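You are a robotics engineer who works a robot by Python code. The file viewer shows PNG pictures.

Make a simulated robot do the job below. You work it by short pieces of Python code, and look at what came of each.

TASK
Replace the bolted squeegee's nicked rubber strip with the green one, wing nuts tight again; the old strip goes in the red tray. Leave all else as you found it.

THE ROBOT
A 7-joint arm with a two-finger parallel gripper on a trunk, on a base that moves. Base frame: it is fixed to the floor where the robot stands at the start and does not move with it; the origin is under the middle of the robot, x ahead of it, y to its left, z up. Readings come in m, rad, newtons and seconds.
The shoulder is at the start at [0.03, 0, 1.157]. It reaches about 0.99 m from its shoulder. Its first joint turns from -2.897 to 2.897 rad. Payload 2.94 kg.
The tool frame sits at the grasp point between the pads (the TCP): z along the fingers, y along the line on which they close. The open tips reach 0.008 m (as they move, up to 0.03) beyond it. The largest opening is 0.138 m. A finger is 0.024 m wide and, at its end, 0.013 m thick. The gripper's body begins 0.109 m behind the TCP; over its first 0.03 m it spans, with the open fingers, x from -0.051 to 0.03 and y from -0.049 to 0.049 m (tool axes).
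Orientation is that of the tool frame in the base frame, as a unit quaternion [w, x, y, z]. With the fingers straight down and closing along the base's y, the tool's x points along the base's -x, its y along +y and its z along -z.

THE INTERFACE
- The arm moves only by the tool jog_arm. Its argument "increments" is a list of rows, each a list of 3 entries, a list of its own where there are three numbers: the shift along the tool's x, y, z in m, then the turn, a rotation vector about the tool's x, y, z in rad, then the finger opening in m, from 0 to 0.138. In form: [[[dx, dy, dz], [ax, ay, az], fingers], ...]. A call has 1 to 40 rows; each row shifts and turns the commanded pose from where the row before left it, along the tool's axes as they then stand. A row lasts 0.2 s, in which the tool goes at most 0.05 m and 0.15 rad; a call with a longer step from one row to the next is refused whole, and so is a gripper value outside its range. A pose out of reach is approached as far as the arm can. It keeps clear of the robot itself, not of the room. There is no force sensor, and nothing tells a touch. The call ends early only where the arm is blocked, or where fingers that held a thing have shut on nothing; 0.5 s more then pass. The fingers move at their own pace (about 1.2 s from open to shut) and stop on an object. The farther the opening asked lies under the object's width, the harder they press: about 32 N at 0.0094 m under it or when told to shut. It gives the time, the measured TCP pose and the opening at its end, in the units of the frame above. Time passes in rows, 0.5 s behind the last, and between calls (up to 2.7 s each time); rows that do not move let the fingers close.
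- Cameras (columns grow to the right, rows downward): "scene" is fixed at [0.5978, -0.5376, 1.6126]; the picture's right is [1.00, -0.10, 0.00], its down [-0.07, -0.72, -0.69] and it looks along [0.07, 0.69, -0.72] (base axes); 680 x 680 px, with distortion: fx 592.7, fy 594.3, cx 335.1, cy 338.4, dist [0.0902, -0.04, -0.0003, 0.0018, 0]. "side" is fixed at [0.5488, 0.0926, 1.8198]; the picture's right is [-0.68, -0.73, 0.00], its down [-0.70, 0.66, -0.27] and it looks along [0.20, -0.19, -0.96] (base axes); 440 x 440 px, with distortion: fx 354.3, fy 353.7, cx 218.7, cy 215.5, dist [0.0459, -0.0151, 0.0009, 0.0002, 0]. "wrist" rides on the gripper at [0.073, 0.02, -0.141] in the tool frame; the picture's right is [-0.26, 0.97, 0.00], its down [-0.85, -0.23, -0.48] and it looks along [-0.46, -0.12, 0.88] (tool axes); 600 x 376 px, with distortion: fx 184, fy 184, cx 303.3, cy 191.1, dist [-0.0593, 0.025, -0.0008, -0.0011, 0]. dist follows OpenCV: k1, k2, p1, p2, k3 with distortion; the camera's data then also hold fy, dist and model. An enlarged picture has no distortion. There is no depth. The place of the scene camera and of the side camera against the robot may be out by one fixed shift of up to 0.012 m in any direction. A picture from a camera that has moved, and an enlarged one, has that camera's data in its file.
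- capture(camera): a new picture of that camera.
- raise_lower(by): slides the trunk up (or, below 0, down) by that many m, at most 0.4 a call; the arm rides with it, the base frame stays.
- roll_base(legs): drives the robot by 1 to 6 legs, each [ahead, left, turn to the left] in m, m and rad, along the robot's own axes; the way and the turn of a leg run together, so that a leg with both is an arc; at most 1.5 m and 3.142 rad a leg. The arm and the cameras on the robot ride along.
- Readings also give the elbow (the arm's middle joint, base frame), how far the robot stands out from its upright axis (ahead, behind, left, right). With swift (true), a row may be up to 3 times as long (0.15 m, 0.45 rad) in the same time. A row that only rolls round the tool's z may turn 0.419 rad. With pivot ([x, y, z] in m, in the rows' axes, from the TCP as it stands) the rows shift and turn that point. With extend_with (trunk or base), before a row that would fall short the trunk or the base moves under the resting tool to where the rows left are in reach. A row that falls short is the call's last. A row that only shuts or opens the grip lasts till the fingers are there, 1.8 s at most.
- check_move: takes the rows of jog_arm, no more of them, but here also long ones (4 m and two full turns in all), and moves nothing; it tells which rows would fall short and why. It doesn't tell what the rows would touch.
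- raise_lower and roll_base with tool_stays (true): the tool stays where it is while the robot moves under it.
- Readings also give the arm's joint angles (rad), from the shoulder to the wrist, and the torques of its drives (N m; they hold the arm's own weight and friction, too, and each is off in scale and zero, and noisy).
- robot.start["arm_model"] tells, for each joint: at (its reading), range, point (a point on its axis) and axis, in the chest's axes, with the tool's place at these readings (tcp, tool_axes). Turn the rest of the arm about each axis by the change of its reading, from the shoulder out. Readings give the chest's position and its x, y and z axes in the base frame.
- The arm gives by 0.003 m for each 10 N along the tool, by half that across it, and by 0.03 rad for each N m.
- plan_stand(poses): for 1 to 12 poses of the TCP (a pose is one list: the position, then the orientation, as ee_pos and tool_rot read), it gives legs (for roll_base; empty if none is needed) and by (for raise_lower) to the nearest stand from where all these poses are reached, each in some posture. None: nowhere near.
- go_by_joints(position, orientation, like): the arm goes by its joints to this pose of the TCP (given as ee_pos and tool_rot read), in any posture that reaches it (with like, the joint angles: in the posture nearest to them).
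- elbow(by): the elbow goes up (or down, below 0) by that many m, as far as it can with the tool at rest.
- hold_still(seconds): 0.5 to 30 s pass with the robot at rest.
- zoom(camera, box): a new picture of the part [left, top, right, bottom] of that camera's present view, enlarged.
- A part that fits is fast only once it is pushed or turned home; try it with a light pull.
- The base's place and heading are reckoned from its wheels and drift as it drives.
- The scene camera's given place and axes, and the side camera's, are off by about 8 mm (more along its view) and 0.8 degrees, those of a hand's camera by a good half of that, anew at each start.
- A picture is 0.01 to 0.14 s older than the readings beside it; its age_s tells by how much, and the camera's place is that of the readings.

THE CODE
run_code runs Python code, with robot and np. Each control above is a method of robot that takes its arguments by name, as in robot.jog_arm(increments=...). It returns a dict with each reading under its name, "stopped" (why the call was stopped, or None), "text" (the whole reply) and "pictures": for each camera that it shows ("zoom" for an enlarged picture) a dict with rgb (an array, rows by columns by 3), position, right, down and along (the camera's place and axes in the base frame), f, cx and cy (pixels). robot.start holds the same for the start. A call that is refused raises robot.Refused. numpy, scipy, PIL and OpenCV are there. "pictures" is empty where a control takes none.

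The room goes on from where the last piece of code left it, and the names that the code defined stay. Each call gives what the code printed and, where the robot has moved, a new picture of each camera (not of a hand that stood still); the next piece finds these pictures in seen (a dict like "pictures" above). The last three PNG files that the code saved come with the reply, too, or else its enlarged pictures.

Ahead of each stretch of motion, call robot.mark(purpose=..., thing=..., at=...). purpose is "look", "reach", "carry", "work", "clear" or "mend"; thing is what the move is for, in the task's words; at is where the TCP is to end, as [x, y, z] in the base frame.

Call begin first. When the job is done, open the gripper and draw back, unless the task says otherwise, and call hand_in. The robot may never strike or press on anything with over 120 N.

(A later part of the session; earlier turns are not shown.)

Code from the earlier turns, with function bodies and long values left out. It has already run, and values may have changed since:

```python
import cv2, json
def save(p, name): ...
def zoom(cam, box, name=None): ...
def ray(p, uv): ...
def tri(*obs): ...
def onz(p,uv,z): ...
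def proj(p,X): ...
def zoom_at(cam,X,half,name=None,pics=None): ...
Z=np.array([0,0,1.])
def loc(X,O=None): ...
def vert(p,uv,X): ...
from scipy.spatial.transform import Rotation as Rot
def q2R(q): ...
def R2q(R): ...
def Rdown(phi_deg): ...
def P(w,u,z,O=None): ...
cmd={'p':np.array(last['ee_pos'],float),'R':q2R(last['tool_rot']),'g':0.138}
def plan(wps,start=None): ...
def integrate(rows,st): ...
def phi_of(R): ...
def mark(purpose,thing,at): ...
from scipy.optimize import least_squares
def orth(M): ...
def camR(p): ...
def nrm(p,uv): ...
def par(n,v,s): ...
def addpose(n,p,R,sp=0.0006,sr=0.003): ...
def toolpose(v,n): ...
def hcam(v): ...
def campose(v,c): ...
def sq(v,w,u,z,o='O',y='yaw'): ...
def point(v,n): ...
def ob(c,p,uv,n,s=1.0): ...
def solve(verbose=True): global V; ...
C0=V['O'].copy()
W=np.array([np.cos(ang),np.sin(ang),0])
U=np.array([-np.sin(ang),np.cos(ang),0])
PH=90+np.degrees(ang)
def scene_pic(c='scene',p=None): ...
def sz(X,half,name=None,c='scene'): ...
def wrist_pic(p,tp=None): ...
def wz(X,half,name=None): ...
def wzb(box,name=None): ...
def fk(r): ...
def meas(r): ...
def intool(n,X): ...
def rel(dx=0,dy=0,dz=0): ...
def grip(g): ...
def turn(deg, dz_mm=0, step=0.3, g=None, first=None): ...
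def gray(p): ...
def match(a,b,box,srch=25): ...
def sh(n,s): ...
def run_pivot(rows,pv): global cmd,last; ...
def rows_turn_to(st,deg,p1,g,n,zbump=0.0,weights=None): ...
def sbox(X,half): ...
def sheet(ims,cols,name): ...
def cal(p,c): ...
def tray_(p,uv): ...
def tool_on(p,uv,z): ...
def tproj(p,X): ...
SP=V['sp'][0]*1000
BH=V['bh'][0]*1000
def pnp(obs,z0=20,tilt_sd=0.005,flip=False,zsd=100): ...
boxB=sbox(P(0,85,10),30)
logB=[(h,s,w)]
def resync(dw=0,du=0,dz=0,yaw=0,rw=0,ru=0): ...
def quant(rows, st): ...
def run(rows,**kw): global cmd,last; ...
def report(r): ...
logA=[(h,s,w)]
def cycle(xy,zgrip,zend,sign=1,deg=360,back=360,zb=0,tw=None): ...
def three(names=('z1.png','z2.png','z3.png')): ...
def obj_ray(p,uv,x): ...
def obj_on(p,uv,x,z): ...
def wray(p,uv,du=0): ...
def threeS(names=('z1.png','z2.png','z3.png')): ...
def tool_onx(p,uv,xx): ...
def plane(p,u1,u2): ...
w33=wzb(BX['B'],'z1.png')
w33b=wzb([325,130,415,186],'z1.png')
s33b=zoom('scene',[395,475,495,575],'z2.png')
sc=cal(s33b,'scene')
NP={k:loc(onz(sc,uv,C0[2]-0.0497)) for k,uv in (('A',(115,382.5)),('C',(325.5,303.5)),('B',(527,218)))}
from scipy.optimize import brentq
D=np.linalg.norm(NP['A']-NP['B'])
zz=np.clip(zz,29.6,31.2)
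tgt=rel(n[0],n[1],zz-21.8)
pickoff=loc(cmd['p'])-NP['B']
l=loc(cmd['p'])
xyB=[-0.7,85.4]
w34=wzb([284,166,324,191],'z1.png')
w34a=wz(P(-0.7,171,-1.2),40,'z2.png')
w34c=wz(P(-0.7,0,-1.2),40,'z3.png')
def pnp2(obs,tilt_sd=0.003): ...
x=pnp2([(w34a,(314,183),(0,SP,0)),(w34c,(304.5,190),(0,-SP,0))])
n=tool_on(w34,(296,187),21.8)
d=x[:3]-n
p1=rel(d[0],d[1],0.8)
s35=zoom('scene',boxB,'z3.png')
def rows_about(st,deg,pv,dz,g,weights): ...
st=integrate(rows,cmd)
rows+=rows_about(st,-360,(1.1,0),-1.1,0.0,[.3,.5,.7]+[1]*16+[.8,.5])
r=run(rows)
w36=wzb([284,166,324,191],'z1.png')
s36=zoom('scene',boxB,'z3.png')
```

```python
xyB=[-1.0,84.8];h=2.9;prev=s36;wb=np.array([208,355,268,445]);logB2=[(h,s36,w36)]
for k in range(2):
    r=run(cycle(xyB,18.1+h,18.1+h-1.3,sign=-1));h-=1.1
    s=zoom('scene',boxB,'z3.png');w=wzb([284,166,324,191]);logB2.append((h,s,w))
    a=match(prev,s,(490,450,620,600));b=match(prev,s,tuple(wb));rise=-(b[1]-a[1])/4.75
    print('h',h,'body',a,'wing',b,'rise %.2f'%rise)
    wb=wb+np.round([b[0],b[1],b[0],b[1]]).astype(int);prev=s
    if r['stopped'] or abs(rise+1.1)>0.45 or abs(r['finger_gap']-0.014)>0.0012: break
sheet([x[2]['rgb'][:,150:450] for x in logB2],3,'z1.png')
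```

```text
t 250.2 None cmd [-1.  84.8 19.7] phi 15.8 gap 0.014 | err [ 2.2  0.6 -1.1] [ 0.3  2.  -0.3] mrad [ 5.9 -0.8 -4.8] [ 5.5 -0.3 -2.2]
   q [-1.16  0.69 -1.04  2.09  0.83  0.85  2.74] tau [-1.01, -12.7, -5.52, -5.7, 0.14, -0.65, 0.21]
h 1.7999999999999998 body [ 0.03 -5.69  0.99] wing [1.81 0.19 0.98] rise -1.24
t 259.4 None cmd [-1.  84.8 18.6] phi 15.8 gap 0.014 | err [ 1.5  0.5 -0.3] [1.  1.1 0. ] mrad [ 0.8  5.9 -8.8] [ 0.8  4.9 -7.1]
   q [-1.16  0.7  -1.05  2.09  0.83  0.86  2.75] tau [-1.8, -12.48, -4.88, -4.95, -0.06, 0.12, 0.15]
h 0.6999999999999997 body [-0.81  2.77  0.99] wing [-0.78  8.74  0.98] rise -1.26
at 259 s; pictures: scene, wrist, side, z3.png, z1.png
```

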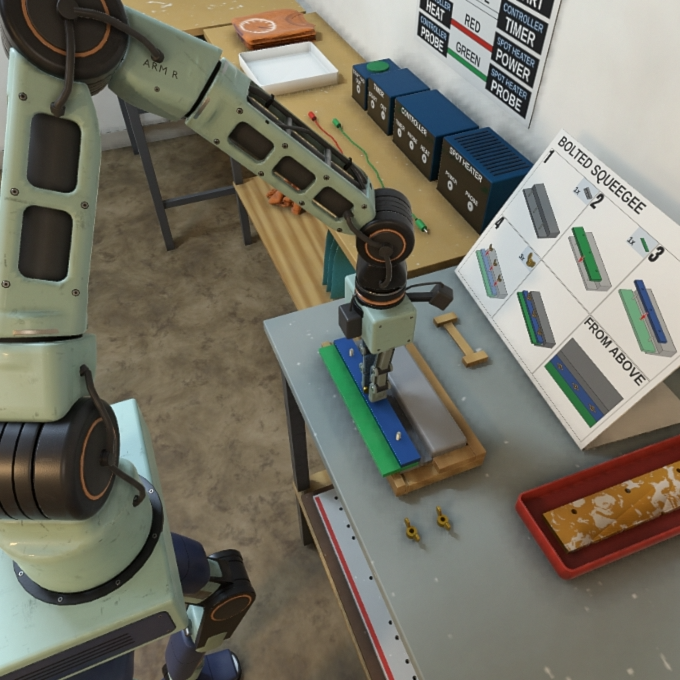

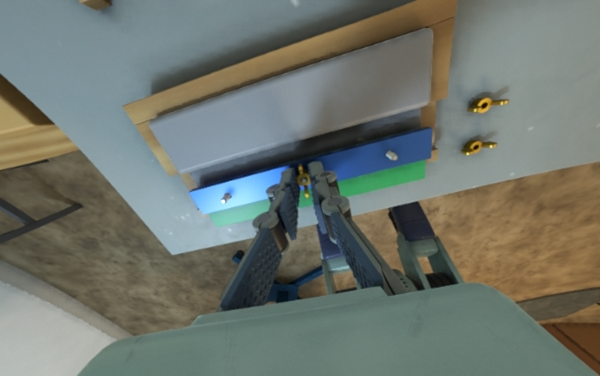

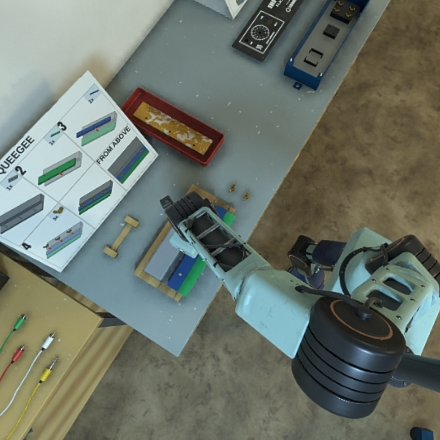

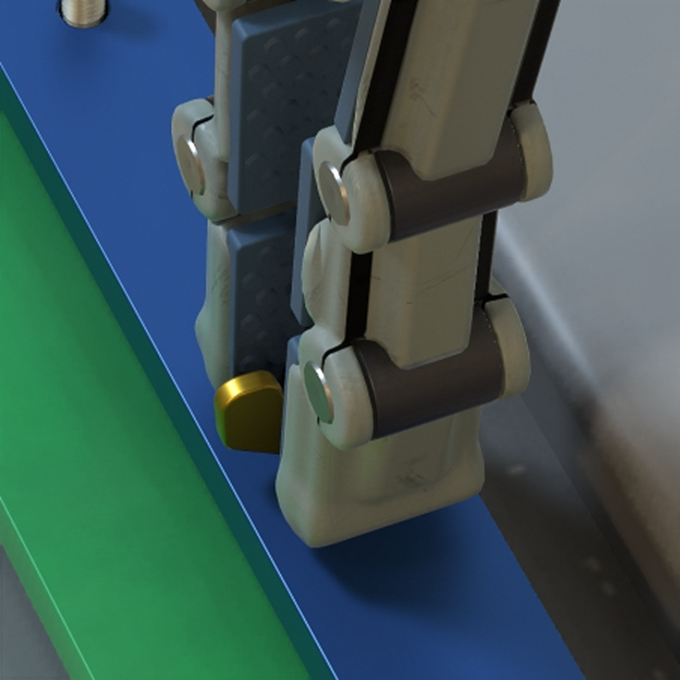

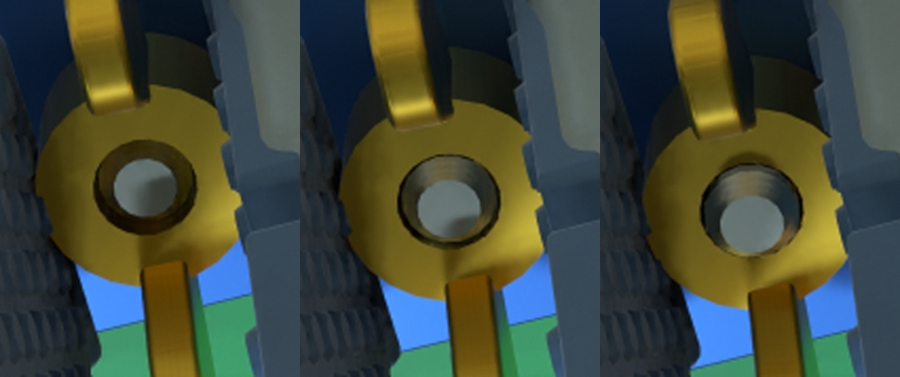

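```python
xyB=[-1.4,84.8];h=0.8
r=run(cycle(xyB,18.1+h,18.1+h-0.9,sign=-1,deg=266,zb=1,tw=[.5,.8]+[1]*10+[.8,.6,.45,.3,.25]))
w=wzb([284,166,324,191],'z1.png');s=zoom('scene',boxB,'z3.png');logB2.append((0,s,w))
```

```text
t 268.2 None cmd [-1.4 84.8 18. ] phi 109.8 gap 0.014 | err [ 1.7 -0.3 -0.1] [1.  0.8 0.3] mrad [ 1.3 -1.6 -0.4] [ 4.3 -0.5 -2.1]
   q [-0.88  0.51 -0.68  2.09  0.5   0.7   1.37] tau [-2.3, -13.21, -2.25, -5.87, 0.35, -0.04, 0.22]
at 268 s; pictures: scene, wrist, side, z1.png, z3.png
```

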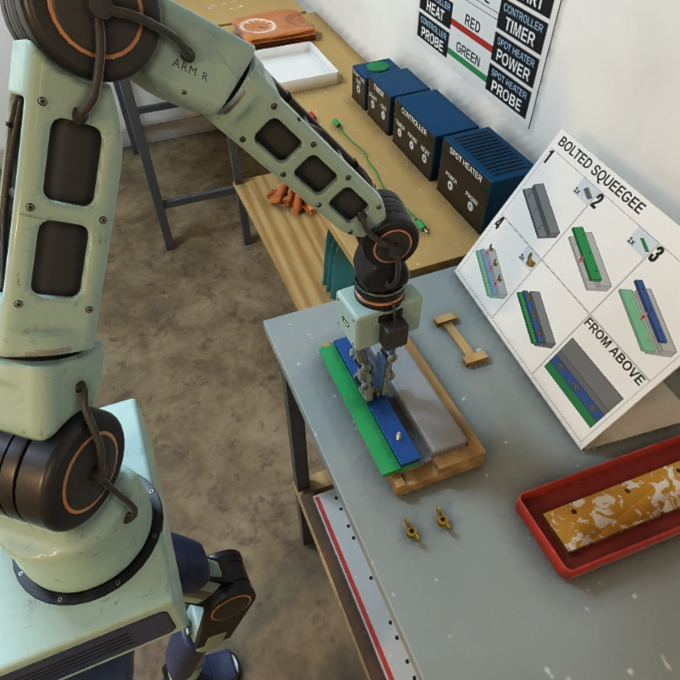

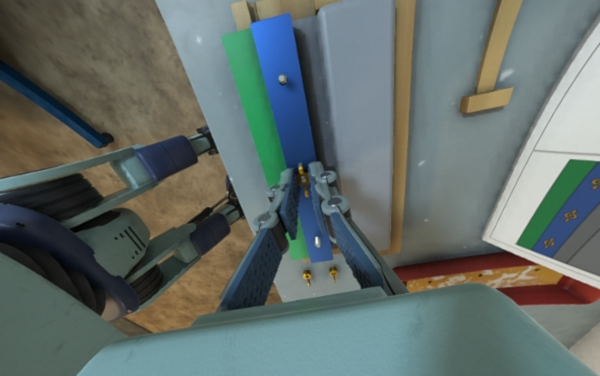

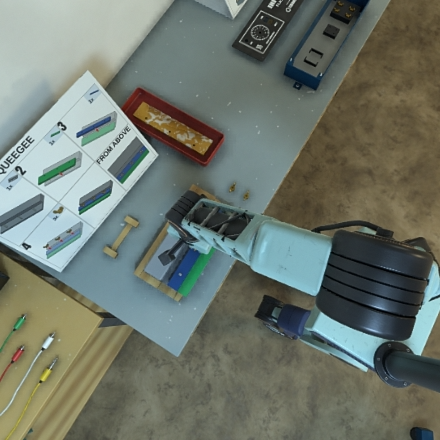

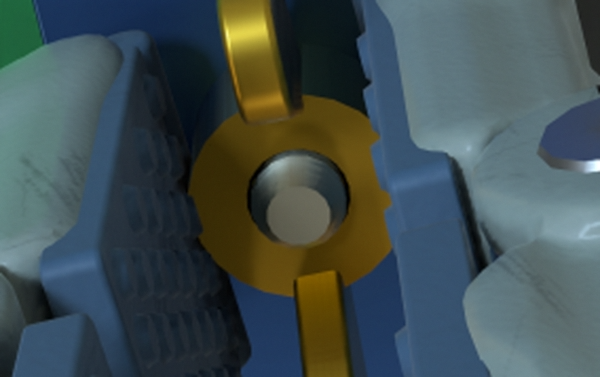

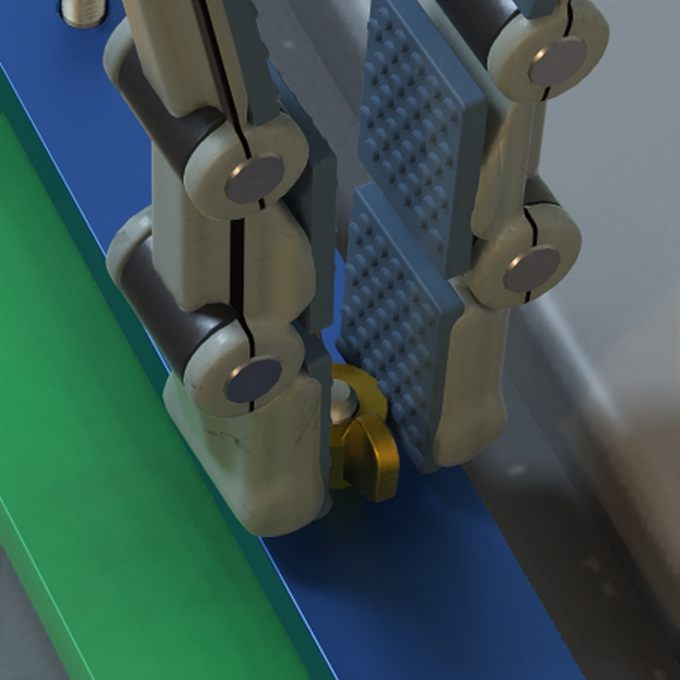

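```python
ims=[w['rgb'][:,150:450]]
for k in range(4):
    r=run(turn(-15,0,step=0.07))
    w2=wzb([284,166,324,191]);ims.append(w2['rgb'][:,150:450])
    m=match(w,w2,(290,280,355,370),60);print(m)
    if r['stopped'] or r['joint torques'][6]>0.45 or abs(m[0])>8 or abs(r['finger_gap']-0.014)>0.0006: break
sheet(ims,3,'z1.png');s=zoom('scene',boxB,'z3.png')
```

```text
t 269.3 None cmd [-1.4 84.8 18. ] phi 94.8 gap 0.014 | err [ 1.5 -0.3 -0.1] [0.4 0.5 0.4] mrad [ 3.8 -2.4 -3.2] [ 3.4 -2.  -5.3]
   q [-0.93  0.53 -0.74  2.1   0.55  0.71  1.6 ] tau [-2.34, -12.67, -2.15, -4.3, 0.28, 0.67, 0.23]
[ 0.19 -2.83  0.84]
t 270.4 None cmd [-1.4 84.8 18. ] phi 79.8 gap 0.014 | err [ 1.5 -0.1 -0.1] [0.2 0.8 0.1] mrad [-1.  -2.6 -0.3] [ 0.2 -1.1 -1.4]
   q [-1.    0.56 -0.82  2.1   0.62  0.74  1.8 ] tau [-1.07, -12.9, -3.18, -4.95, 0.19, 0.33, 0.15]
[-45.78  -5.54   0.57]
at 270 s; pictures: scene, wrist, side, z1.png, z3.png
```

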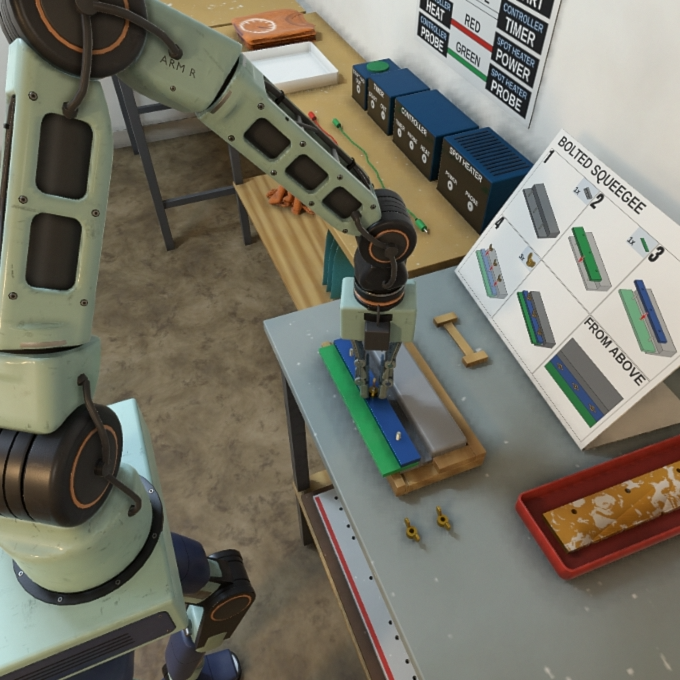

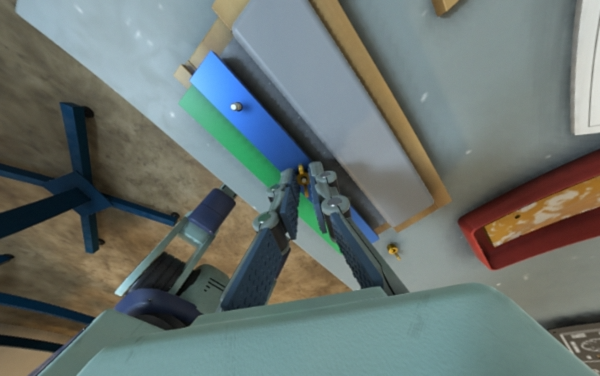

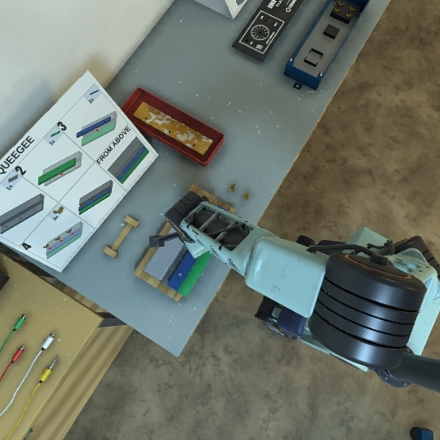

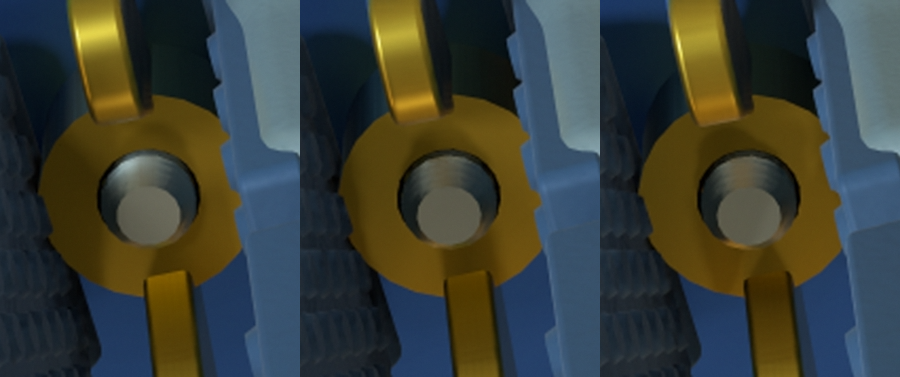

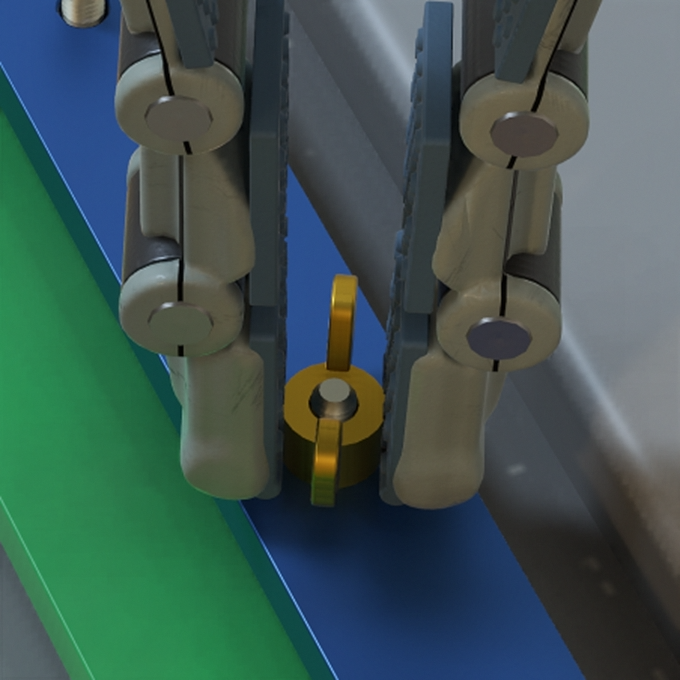

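```python
def wing_angle(p):
    hsv=cv2.cvtColor(cv2.GaussianBlur(p['rgb'].astype(np.uint8),(5,5),0),cv2.COLOR_RGB2HSV);m=(hsv[...,0]>10)&(hsv[...,0]<35)&(hsv[...,1]>150)&(hsv[...,2]>30)
    out=[]
    for y0,y1 in ((8,30),(335,370)):
        ys,xs=np.nonzero(m[y0:y1,150:450])
        if len(xs)<50: return np.nan
        out.append(tool_on(p,(xs.mean()+150,ys.mean()+y0),14))
    d=out[0]-out[1];return float(np.degrees(np.arctan2(d[1],d[0])))
print([round(wing_angle(x[2]),1) for x in logB2+logA+logB],wing_angle(w2))
a0=wing_angle(w2);ims=[w2['rgb'][:,150:450]]
for k in range(3):
    r=run(turn(-21,-0.06,step=0.08))
    w2=wzb([284,166,324,191]);ims.append(w2['rgb'][:,150:450]);a=wing_angle(w2);print(a)
    if r['stopped'] or r['joint torques'][6]>0.45 or not abs(a-a0)<3 or abs(r['finger_gap']-0.014)>0.0006: break
sheet(ims,3,'z1.png');s=zoom('scene',boxB,'z3.png')
```

```text
[3.5, 2.9, 2.8, 3.2, 18.2, 7.2, 14.8, 14.9, 14.6, 1.8, 3.0, 3.5, 4.4, 4.7] 3.3417082552356407
t 271.6 None cmd [-1.4 84.8 17.9] phi 58.8 gap 0.014 | err [ 1.4 -0.1 -0.1] [0.4 1.1 0.1] mrad [-1.5 -2.4  1. ] [-0.4 -2.1  1.1]
   q [-1.05  0.6  -0.9   2.1   0.69  0.77  2.1 ] tau [-1.26, -12.27, -3.88, -4.76, -0.02, 0.27, 0.17]
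3.369763175492093
t 273.0 None cmd [-1.4 84.8 17.8] phi 37.7 gap 0.014 | err [ 1.5  0.  -0. ] [0.7 0.4 0.3] mrad [ 0.1 -2.  -3.1] [-0.9 -3.4 -1.7]
   q [-1.11  0.64 -0.97  2.1   0.76  0.8   2.42] tau [-1.13, -11.24, -3.89, -4.32, 0.12, 0.05, 0.19]
3.3780691216821532
t 274.4 None cmd [-1.4 84.8 17.7] phi 16.7 gap 0.014 | err [ 1.5  0.  -0. ] [0.4 1.2 0.6] mrad [-0.5 -4.   1.5] [ 0.5 -2.8 -1.9]
   q [-1.16  0.69 -1.04  2.1   0.83  0.84  2.73] tau [-1.01, -11.79, -4.65, -4.24, 0.14, -0.03, 0.27]
3.2903466536101535
at 274 s; pictures: scene, wrist, side, z1.png, z3.png
```

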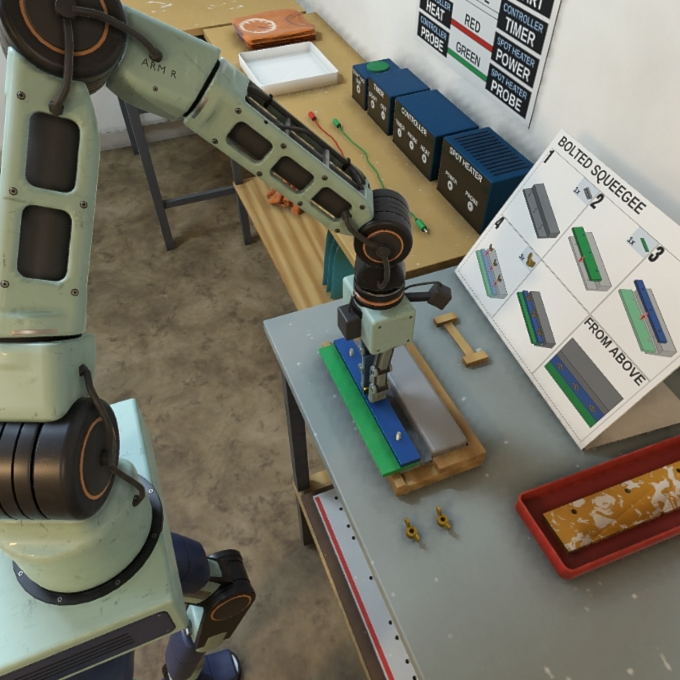

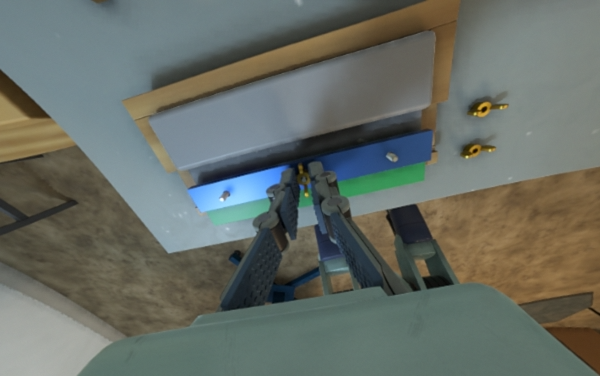

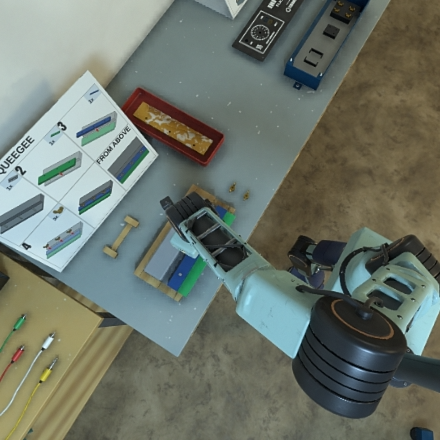

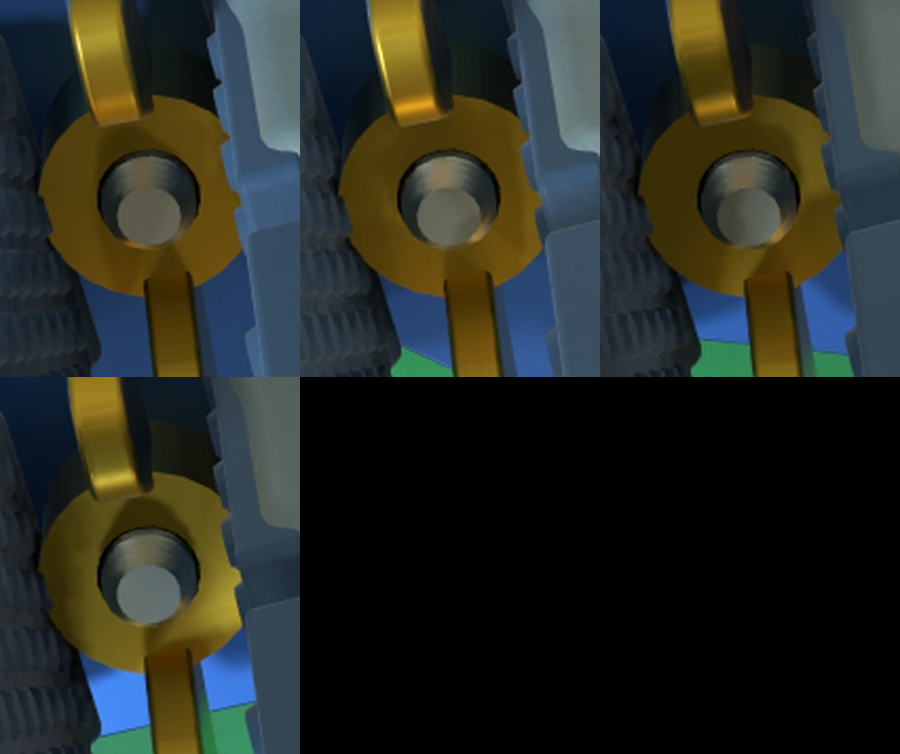

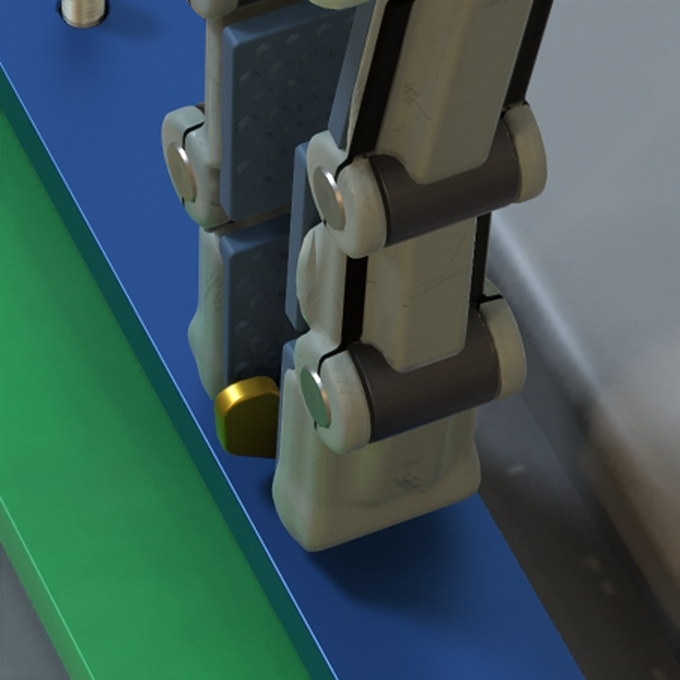

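```python
for hh,ss,ww in logB[:3]+logB2[:3]:
    a=match(s,ss,(490,450,620,600));b=match(s,ss,(208,370,268,460),40);print(round(hh,2),'higher by %.2f'%(-(b[1]-a[1])/4.75),a,b)
sB_ref=s
r=run(cycle(xyB,17.9,17.8,sign=-1,deg=25,back=177,tw=[1]*5))
w2=wzb([284,166,324,191],'z1.png');print(wing_angle(w2));s=zoom('scene',boxB,'z3.png')
```

```text
0.8 higher by 0.21 [ 5.87 -4.83  0.99] [ 5.96 -5.82  0.99]
1.88 higher by 1.72 [ 6.92 -4.21  0.99] [  5.73 -12.38   0.96]
2.96 higher by 2.70 [ 6.03 -5.21  0.98] [  5.84 -18.04   0.98]
2.9 higher by 3.35 [-0.    0.98  0.99] [ -0.31 -14.94   0.98]
1.8 higher by 2.26 [ 0.56 -3.6   0.99] [  0.76 -14.32   0.98]
0.7 higher by 0.90 [-0.22 -0.69  0.99] [-0.93 -4.95  0.97]
t 279.4 None cmd [-1.4 84.8 17.8] phi 168.7 gap 0.0133 | err [ 0.9 -0.2 -1.5] [ 0.3  1.5 -0.1] mrad [ 1.9 -0.7  0.6] [ 1.5 -3.2  1.5]
   q [-0.69  0.45 -0.44  2.1   0.31  0.65  0.51] tau [-0.44, -13.19, -1.7, -5.22, 0.12, 0.1, 0.3]
nan
at 279 s; pictures: scene, wrist, side, z1.png, z3.png
```

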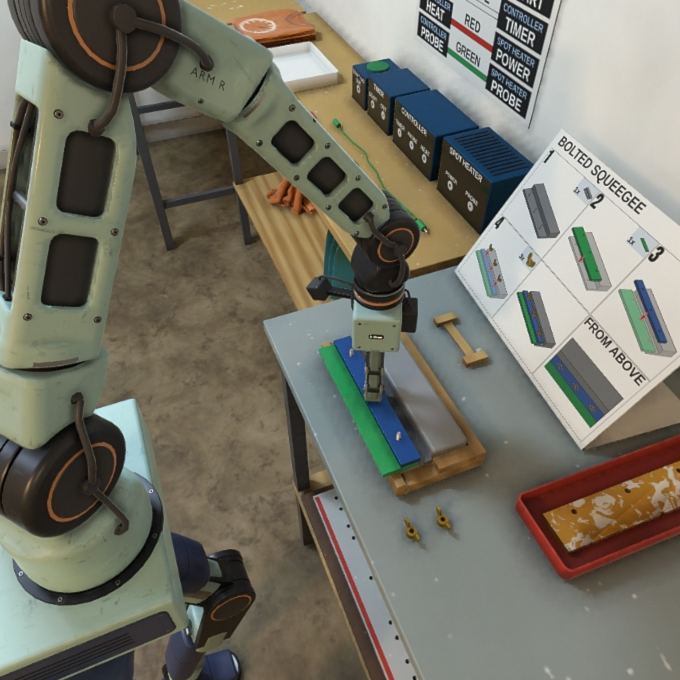

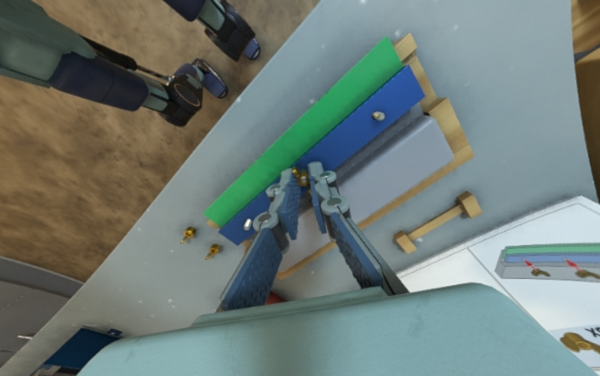

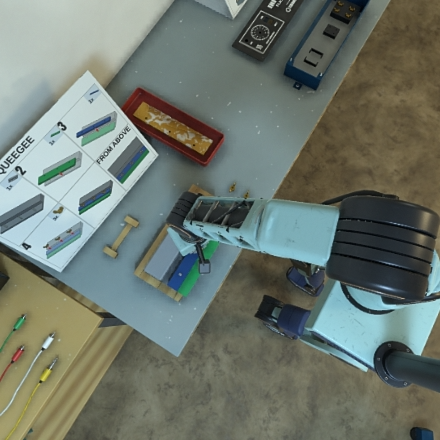

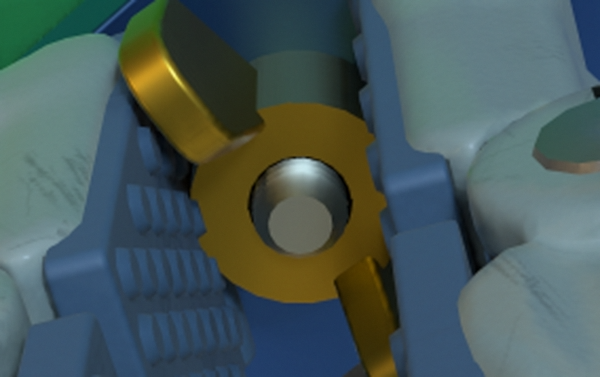

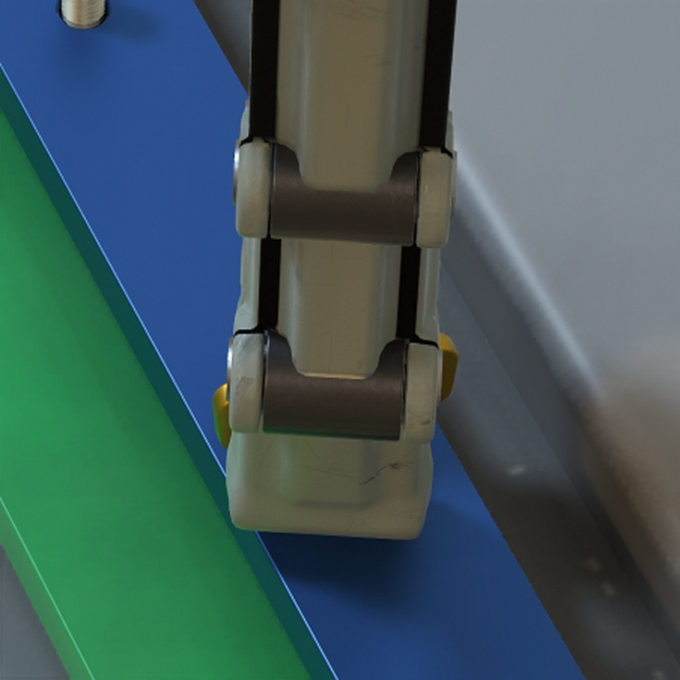

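```python
ims=[w2['rgb'][:,100:450]];s0=s
for k in range(4):
    r=run(turn(-6,0,step=0.06))
    w2=wzb([284,166,324,191]);ims.append(w2['rgb'][:,100:450])
    if r['stopped'] or r['joint torques'][6]>0.55 or r['finger_gap']>0.0146: break
sheet(ims,3,'z1.png');s=zoom('scene',boxB,'z3.png')
```

```text
t 280.1 None cmd [-1.4 84.8 17.8] phi 162.7 gap 0.0133 | err [ 0.9 -0.2 -1.5] [1.  0.8 0.2] mrad [ 0.2 -4.5 -1. ] [-1.1 -5.2 -0.8]
   q [-0.71  0.46 -0.46  2.1   0.33  0.65  0.6 ] tau [-1.35, -14.17, -1.29, -4.29, 0.25, 0.62, 0.29]
t 280.7 None cmd [-1.4 84.8 17.8] phi 156.7 gap 0.0133 | err [ 1.  -0.2 -1.5] [-0.1  0.7 -0.7] mrad [-0.9 -1.8  6.3] [0.6 1.9 4.8]
   q [-0.73  0.46 -0.48  2.1   0.35  0.66  0.68] tau [-2.07, -13.24, -1.4, -3.81, 0.33, 0.52, 0.38]
t 281.4 None cmd [-1.4 84.8 17.8] phi 150.7 gap 0.0133 | err [ 1.  -0.2 -1.6] [ 0.8  1.2 -0. ] mrad [-0.3 -4.5 10.9] [ 1.1 -2.1  9. ]
   q [-0.75  0.47 -0.51  2.1   0.36  0.66  0.77] tau [-1.51, -13.24, -0.78, -3.87, 0.51, 0.63, 0.42]
t 282.0 None cmd [-1.4 84.8 17.8] phi 144.6 gap 0.0133 | err [ 1.  -0.1 -1.6] [1.  1.2 0. ] mrad [ 0.6 -2.8 12.1] [ 0.4 -3.9 12.2]
   q [-0.77  0.47 -0.53  2.1   0.38  0.66  0.86] tau [-1.11, -12.54, -1.83, -4.69, 0.36, 0.42, 0.48]
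at 282 s; pictures: scene, wrist, side, z1.png, z3.png
```

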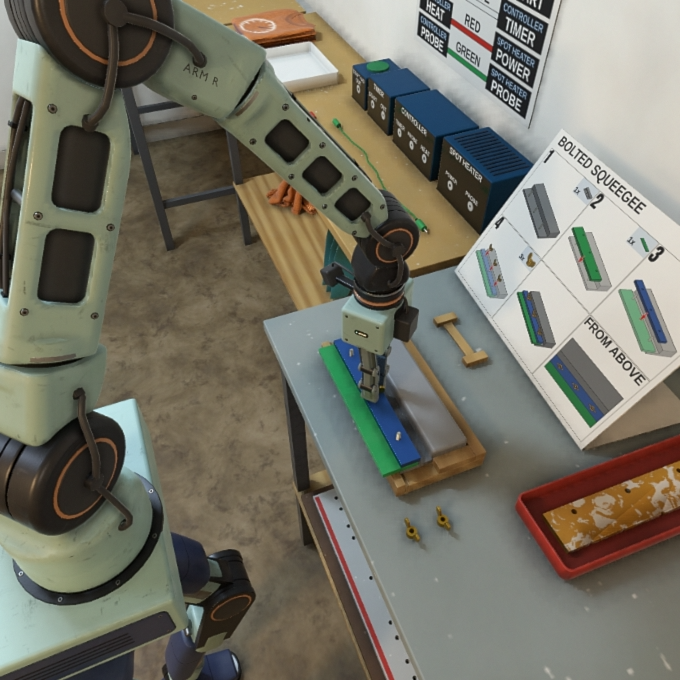

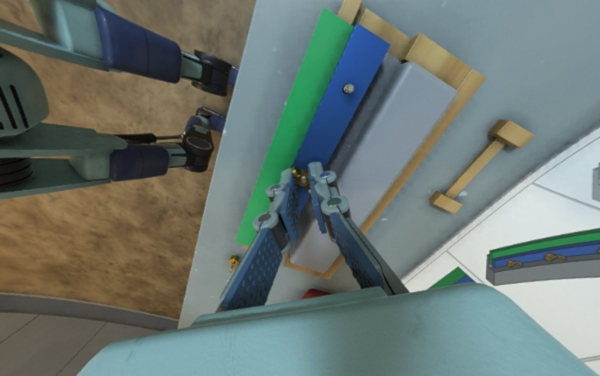

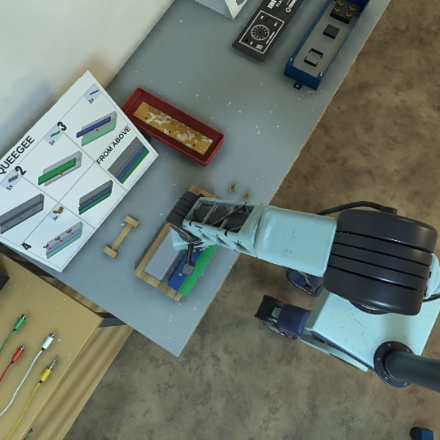

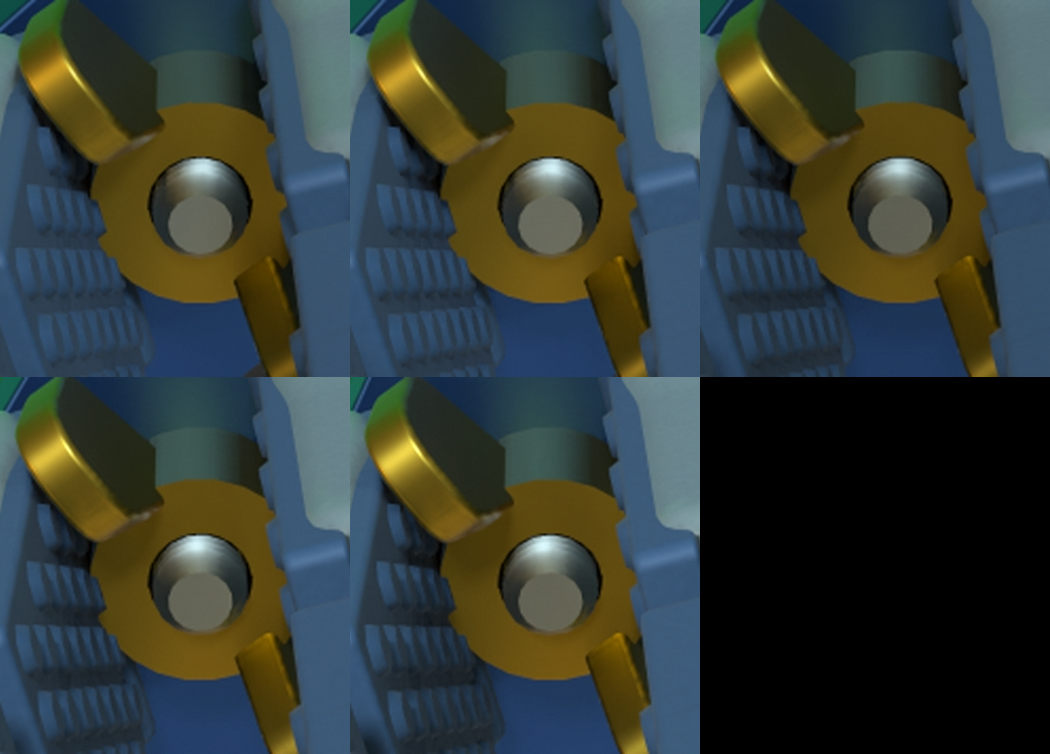

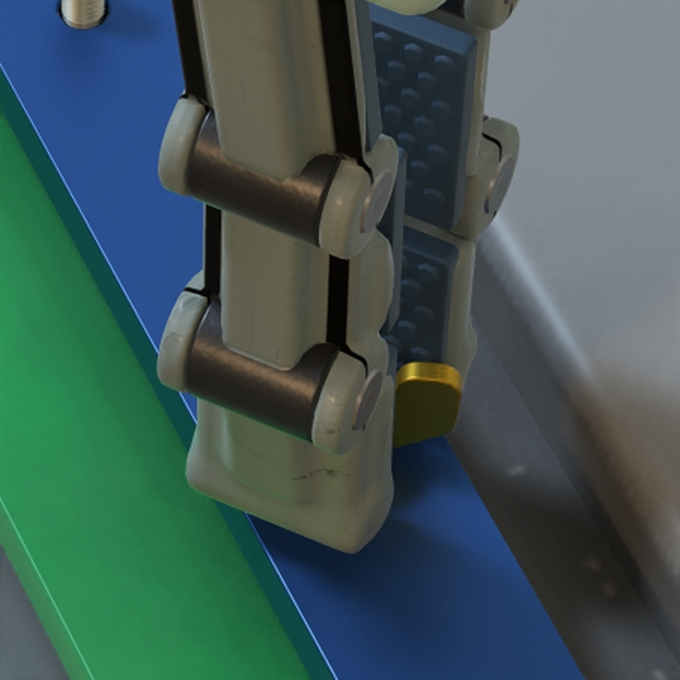

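```python
ims=[w2['rgb'][:,100:450]]
for k in range(5):
    r=run(turn(-6,0,step=0.06))
    w2=wzb([284,166,324,191]);ims.append(w2['rgb'][:,100:450])
    if r['stopped'] or r['joint torques'][6]>0.72 or r['finger_gap']>0.0142: break
sheet(ims,3,'z1.png');s=zoom('scene',boxB,'z3.png')
```

```text
t 282.7 None cmd [-1.4 84.8 17.8] phi 138.6 gap 0.0133 | err [ 1.  -0.1 -1.6] [1.2 0.7 0.2] mrad [ 0.4 -2.8  8.9] [ 0.3 -4.2  9.6]
   q [-0.78  0.48 -0.55  2.1   0.4   0.67  0.95] tau [-0.59, -12.99, -2.48, -4.96, 0.33, 0.08, 0.53]
t 283.4 None cmd [-1.4 84.8 17.8] phi 132.6 gap 0.0133 | err [ 1.  -0.1 -1.6] [0.9 1.  0. ] mrad [-1.3 -1.5 16.9] [-0.7 -3.  15.9]
   q [-0.8   0.48 -0.58  2.1   0.42  0.67  1.03] tau [-0.57, -13.4, -2.86, -5.37, 0.54, 0.35, 0.62]
t 284.2 None cmd [-1.4 84.8 17.8] phi 126.6 gap 0.0136 | err [ 1.4 -0.2 -1.6] [ 0.4  1.1 -0.4] mrad [ 0.2 -5.7 16.3] [-0.3 -1.8 16. ]
   q [-0.82  0.49 -0.6   2.1   0.44  0.68  1.12] tau [-0.87, -13.78, -2.7, -4.78, 0.36, 0.14, 0.75]
at 284 s; pictures: scene, wrist, side, z1.png, z3.png
```

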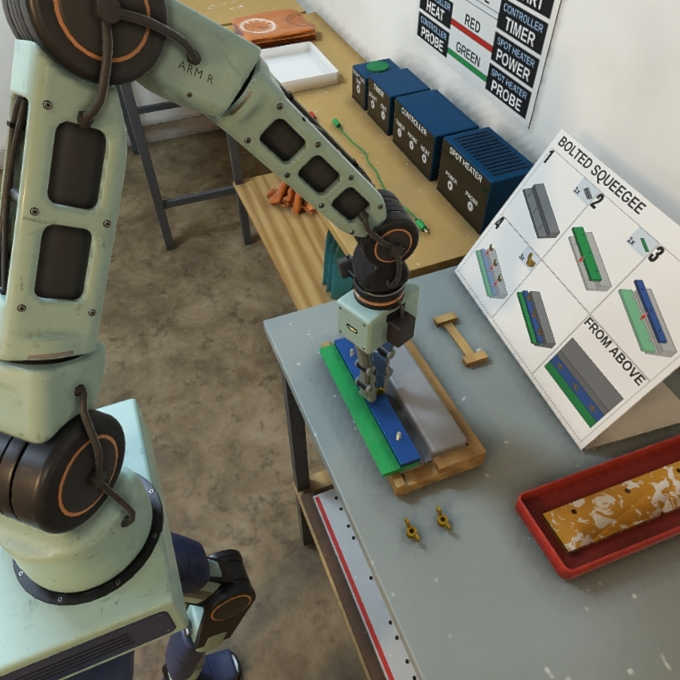

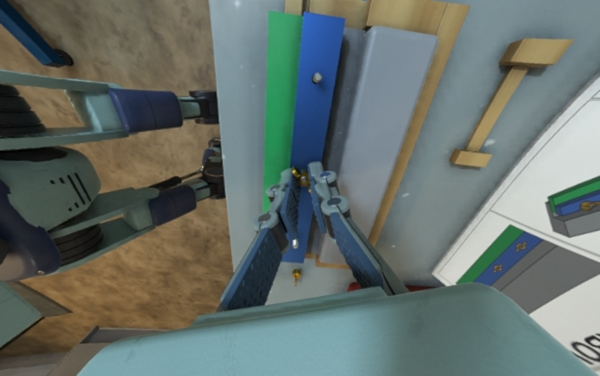

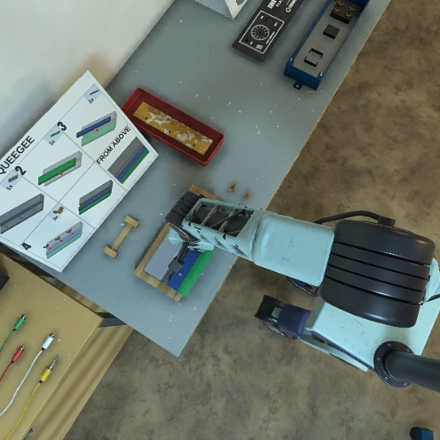

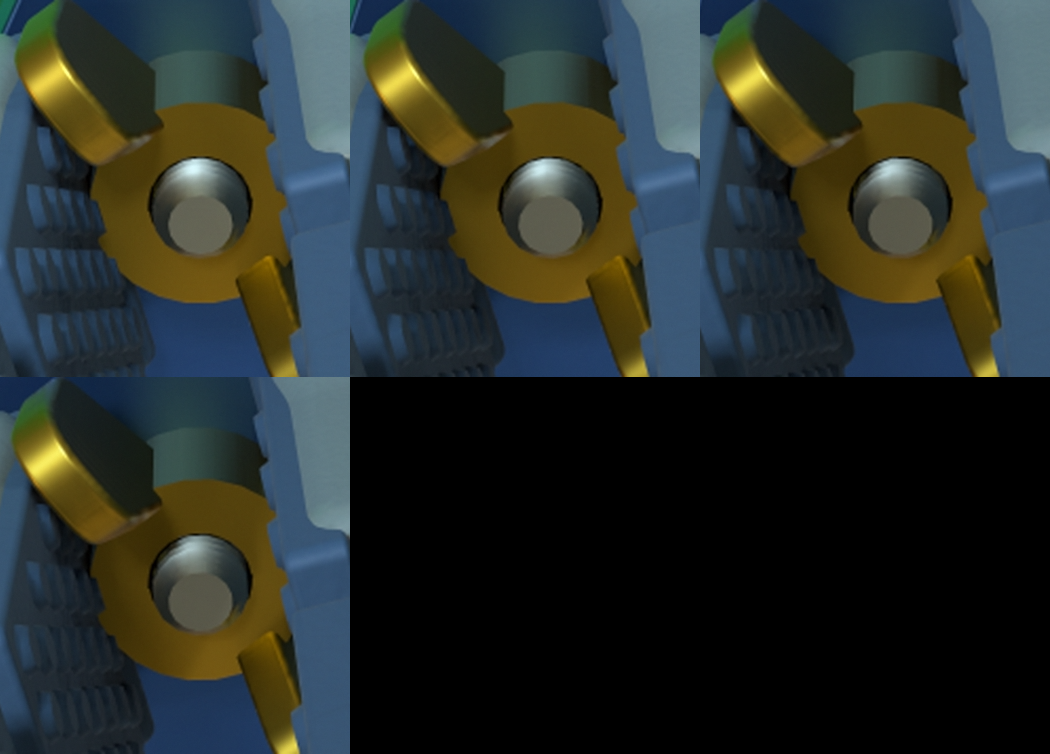

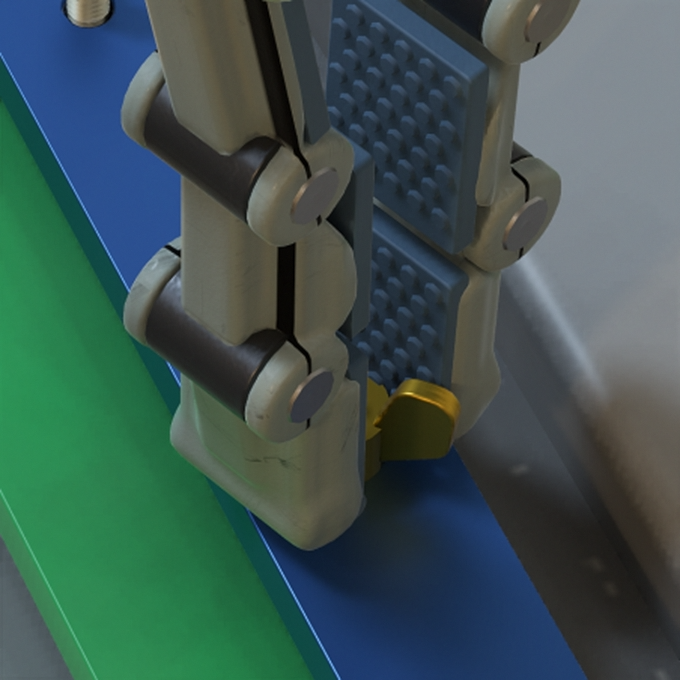

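```python
l=loc(cmd['p']);pk=NP['C'][:2]+np.array([-0.3,-0.6])
mark('reach','wing nut',P(*pk,-28))
r=run(grip(0.028)+plan([(P(l[0],l[1],26),None,0.028,0.005),(P(l[0],l[1],46),None,0.028,0.012),(P(0,60,60),Rdown(PH+45),0.028,0.03,0.148),(P(10,-100,50),Rdown(PH+152),0.028,0.03,0.148),(P(*pk,10),Rdown(PH+180),0.028,0.015,0.148),(P(*pk,-21),None,0.028,0.01)]))
w40=wzb([284,166,324,191],'z1.png');s40=zoom('scene',boxB,'z3.png');w40b=wzb([280,230,380,293],'z2.png')
```

```text
t 290.7 None cmd [  10.7 -116.5  -21. ] phi 285.8 gap 0.0276 | err [-0.7  0.2 -2. ] [ 0.4  0.  -0.3] mrad [ 3.2  2.4 -1.4] [ 3.9  3.5 -2.5]
   q [ 0.08  0.51 -0.12  2.1   0.12  0.53 -1.86] tau [-0.26, -14.96, 0.15, -4.7, -0.08, -0.08, 0.11]
at 291 s; pictures: scene, wrist, side, z1.png, z3.png, z2.png
```

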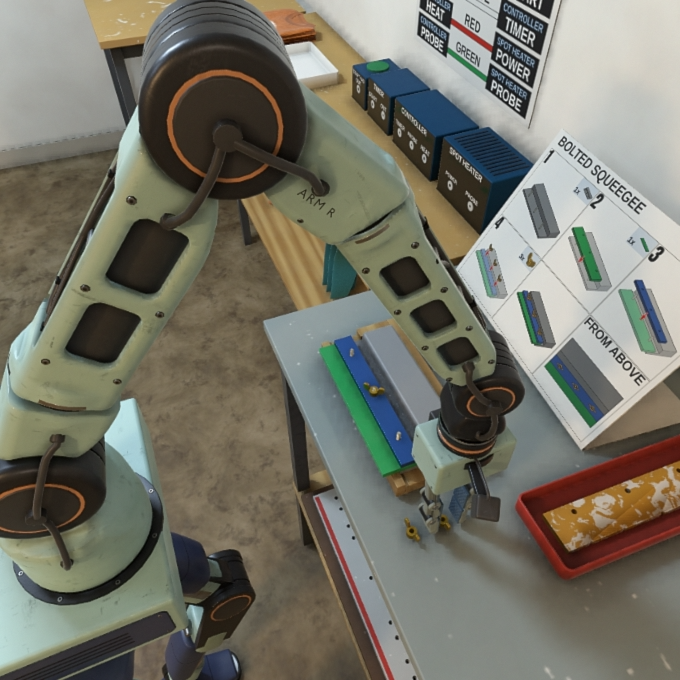

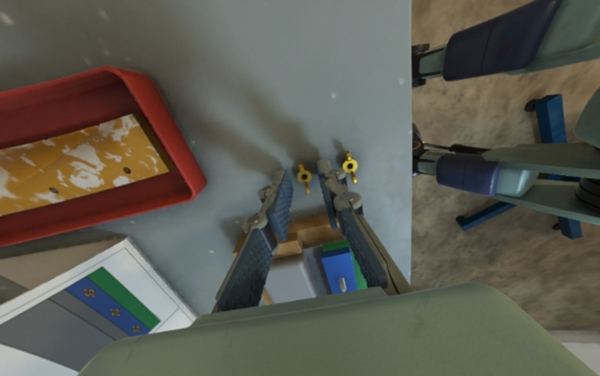

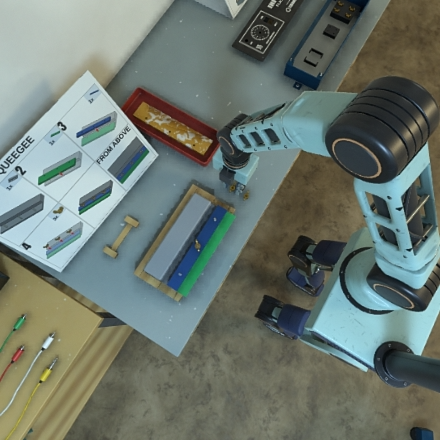

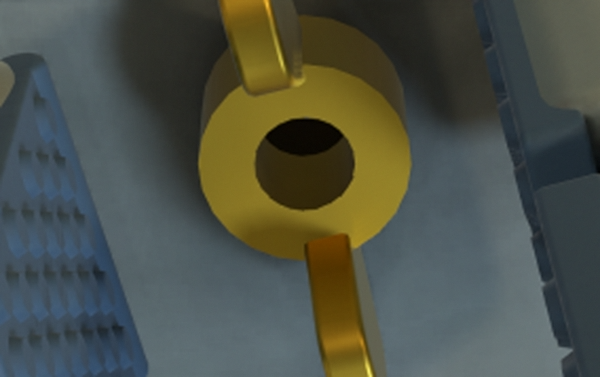

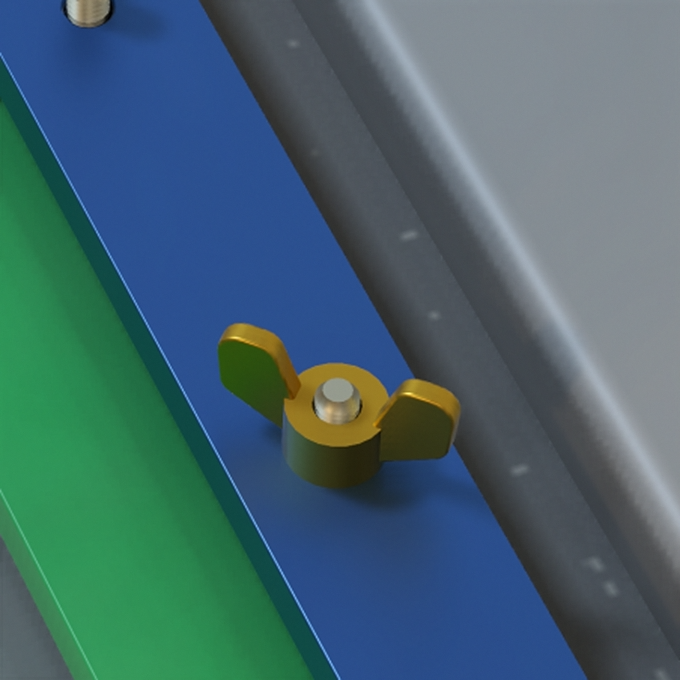

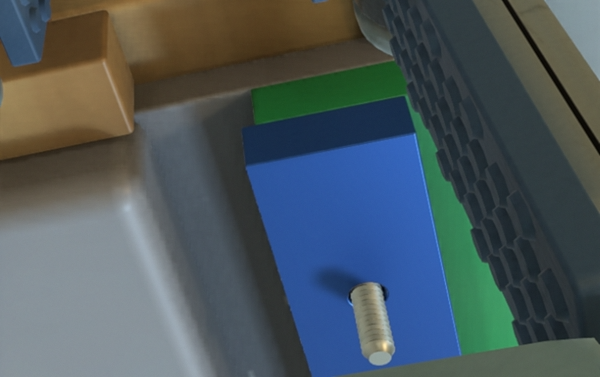

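```python
n=tool_on(w40,(305,164),28.3);print(n)
tgt=rel(n[0],n[1],28.3-21.8)
r=run(plan([(tgt,None,0.028,0.0035)])+grip(0.028)+grip(0.0))
assert 0.012<r['finger_gap']<0.015
l=loc(cmd['p']);xyC=[-1.6,-0.5]
mark('carry','wing nut',P(*xyC,23))
rows=plan([(P(l[0],l[1],-16),None,None,0.006),(P(l[0],l[1]+3,25),Rdown(PH+195),None,0.02),(P(8,-80,52),Rdown(PH+228),None,0.02,0.148),(P(-1,-8,50),Rdown(PH+286),None,0.02,0.148),(P(*xyC,42),Rdown(PH+295),None,0.008),(P(*xyC,34),None,None,0.004)])
t=robot.check_move(increments=rows+turn(-405,step=0.4))['text'];print(len(rows),t)
assert t.startswith('every')
r=run(rows)
w41=wzb([284,166,324,191],'z1.png');w41a=wz(P(-0.7,171,-1.2),40,'z2.png');w41b=wz(P(-0.7,85,-1.2),40,'z3.png')
```

```text
[-0.0456  0.286  28.3   ]
t 292.0 None cmd [  10.4 -116.5  -27.5] phi 285.8 gap 0.014 | err [ 2.3  3.1 -0.3] [ 1.   0.6 -0.6] mrad [ 3.6  5.2 -1.4] [ 4.2  3.7 -3.6]
   q [ 0.08  0.53 -0.11  2.1   0.12  0.52 -1.86] tau [-0.96, -15.11, -0.29, -4.43, -0.14, 0.05, 0.1]
20 every row is in reach
t 296.5 None cmd [-1.6 -0.5 34. ] phi 40.8 gap 0.014 | err [ 0.3 -0.3 -0.4] [ 0.5  0.3 -0.4] mrad [ 1.8  2.2 -4.6] [ 4.2  1.1 -4.8]
   q [ 0.65  0.51  0.89  2.15 -0.58  0.75 -2.95] tau [-1.13, -12.39, 3.62, -4.74, 0.03, -0.05, 0.12]
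at 296 s; pictures: scene, wrist, side, z1.png, z2.png, z3.png
```

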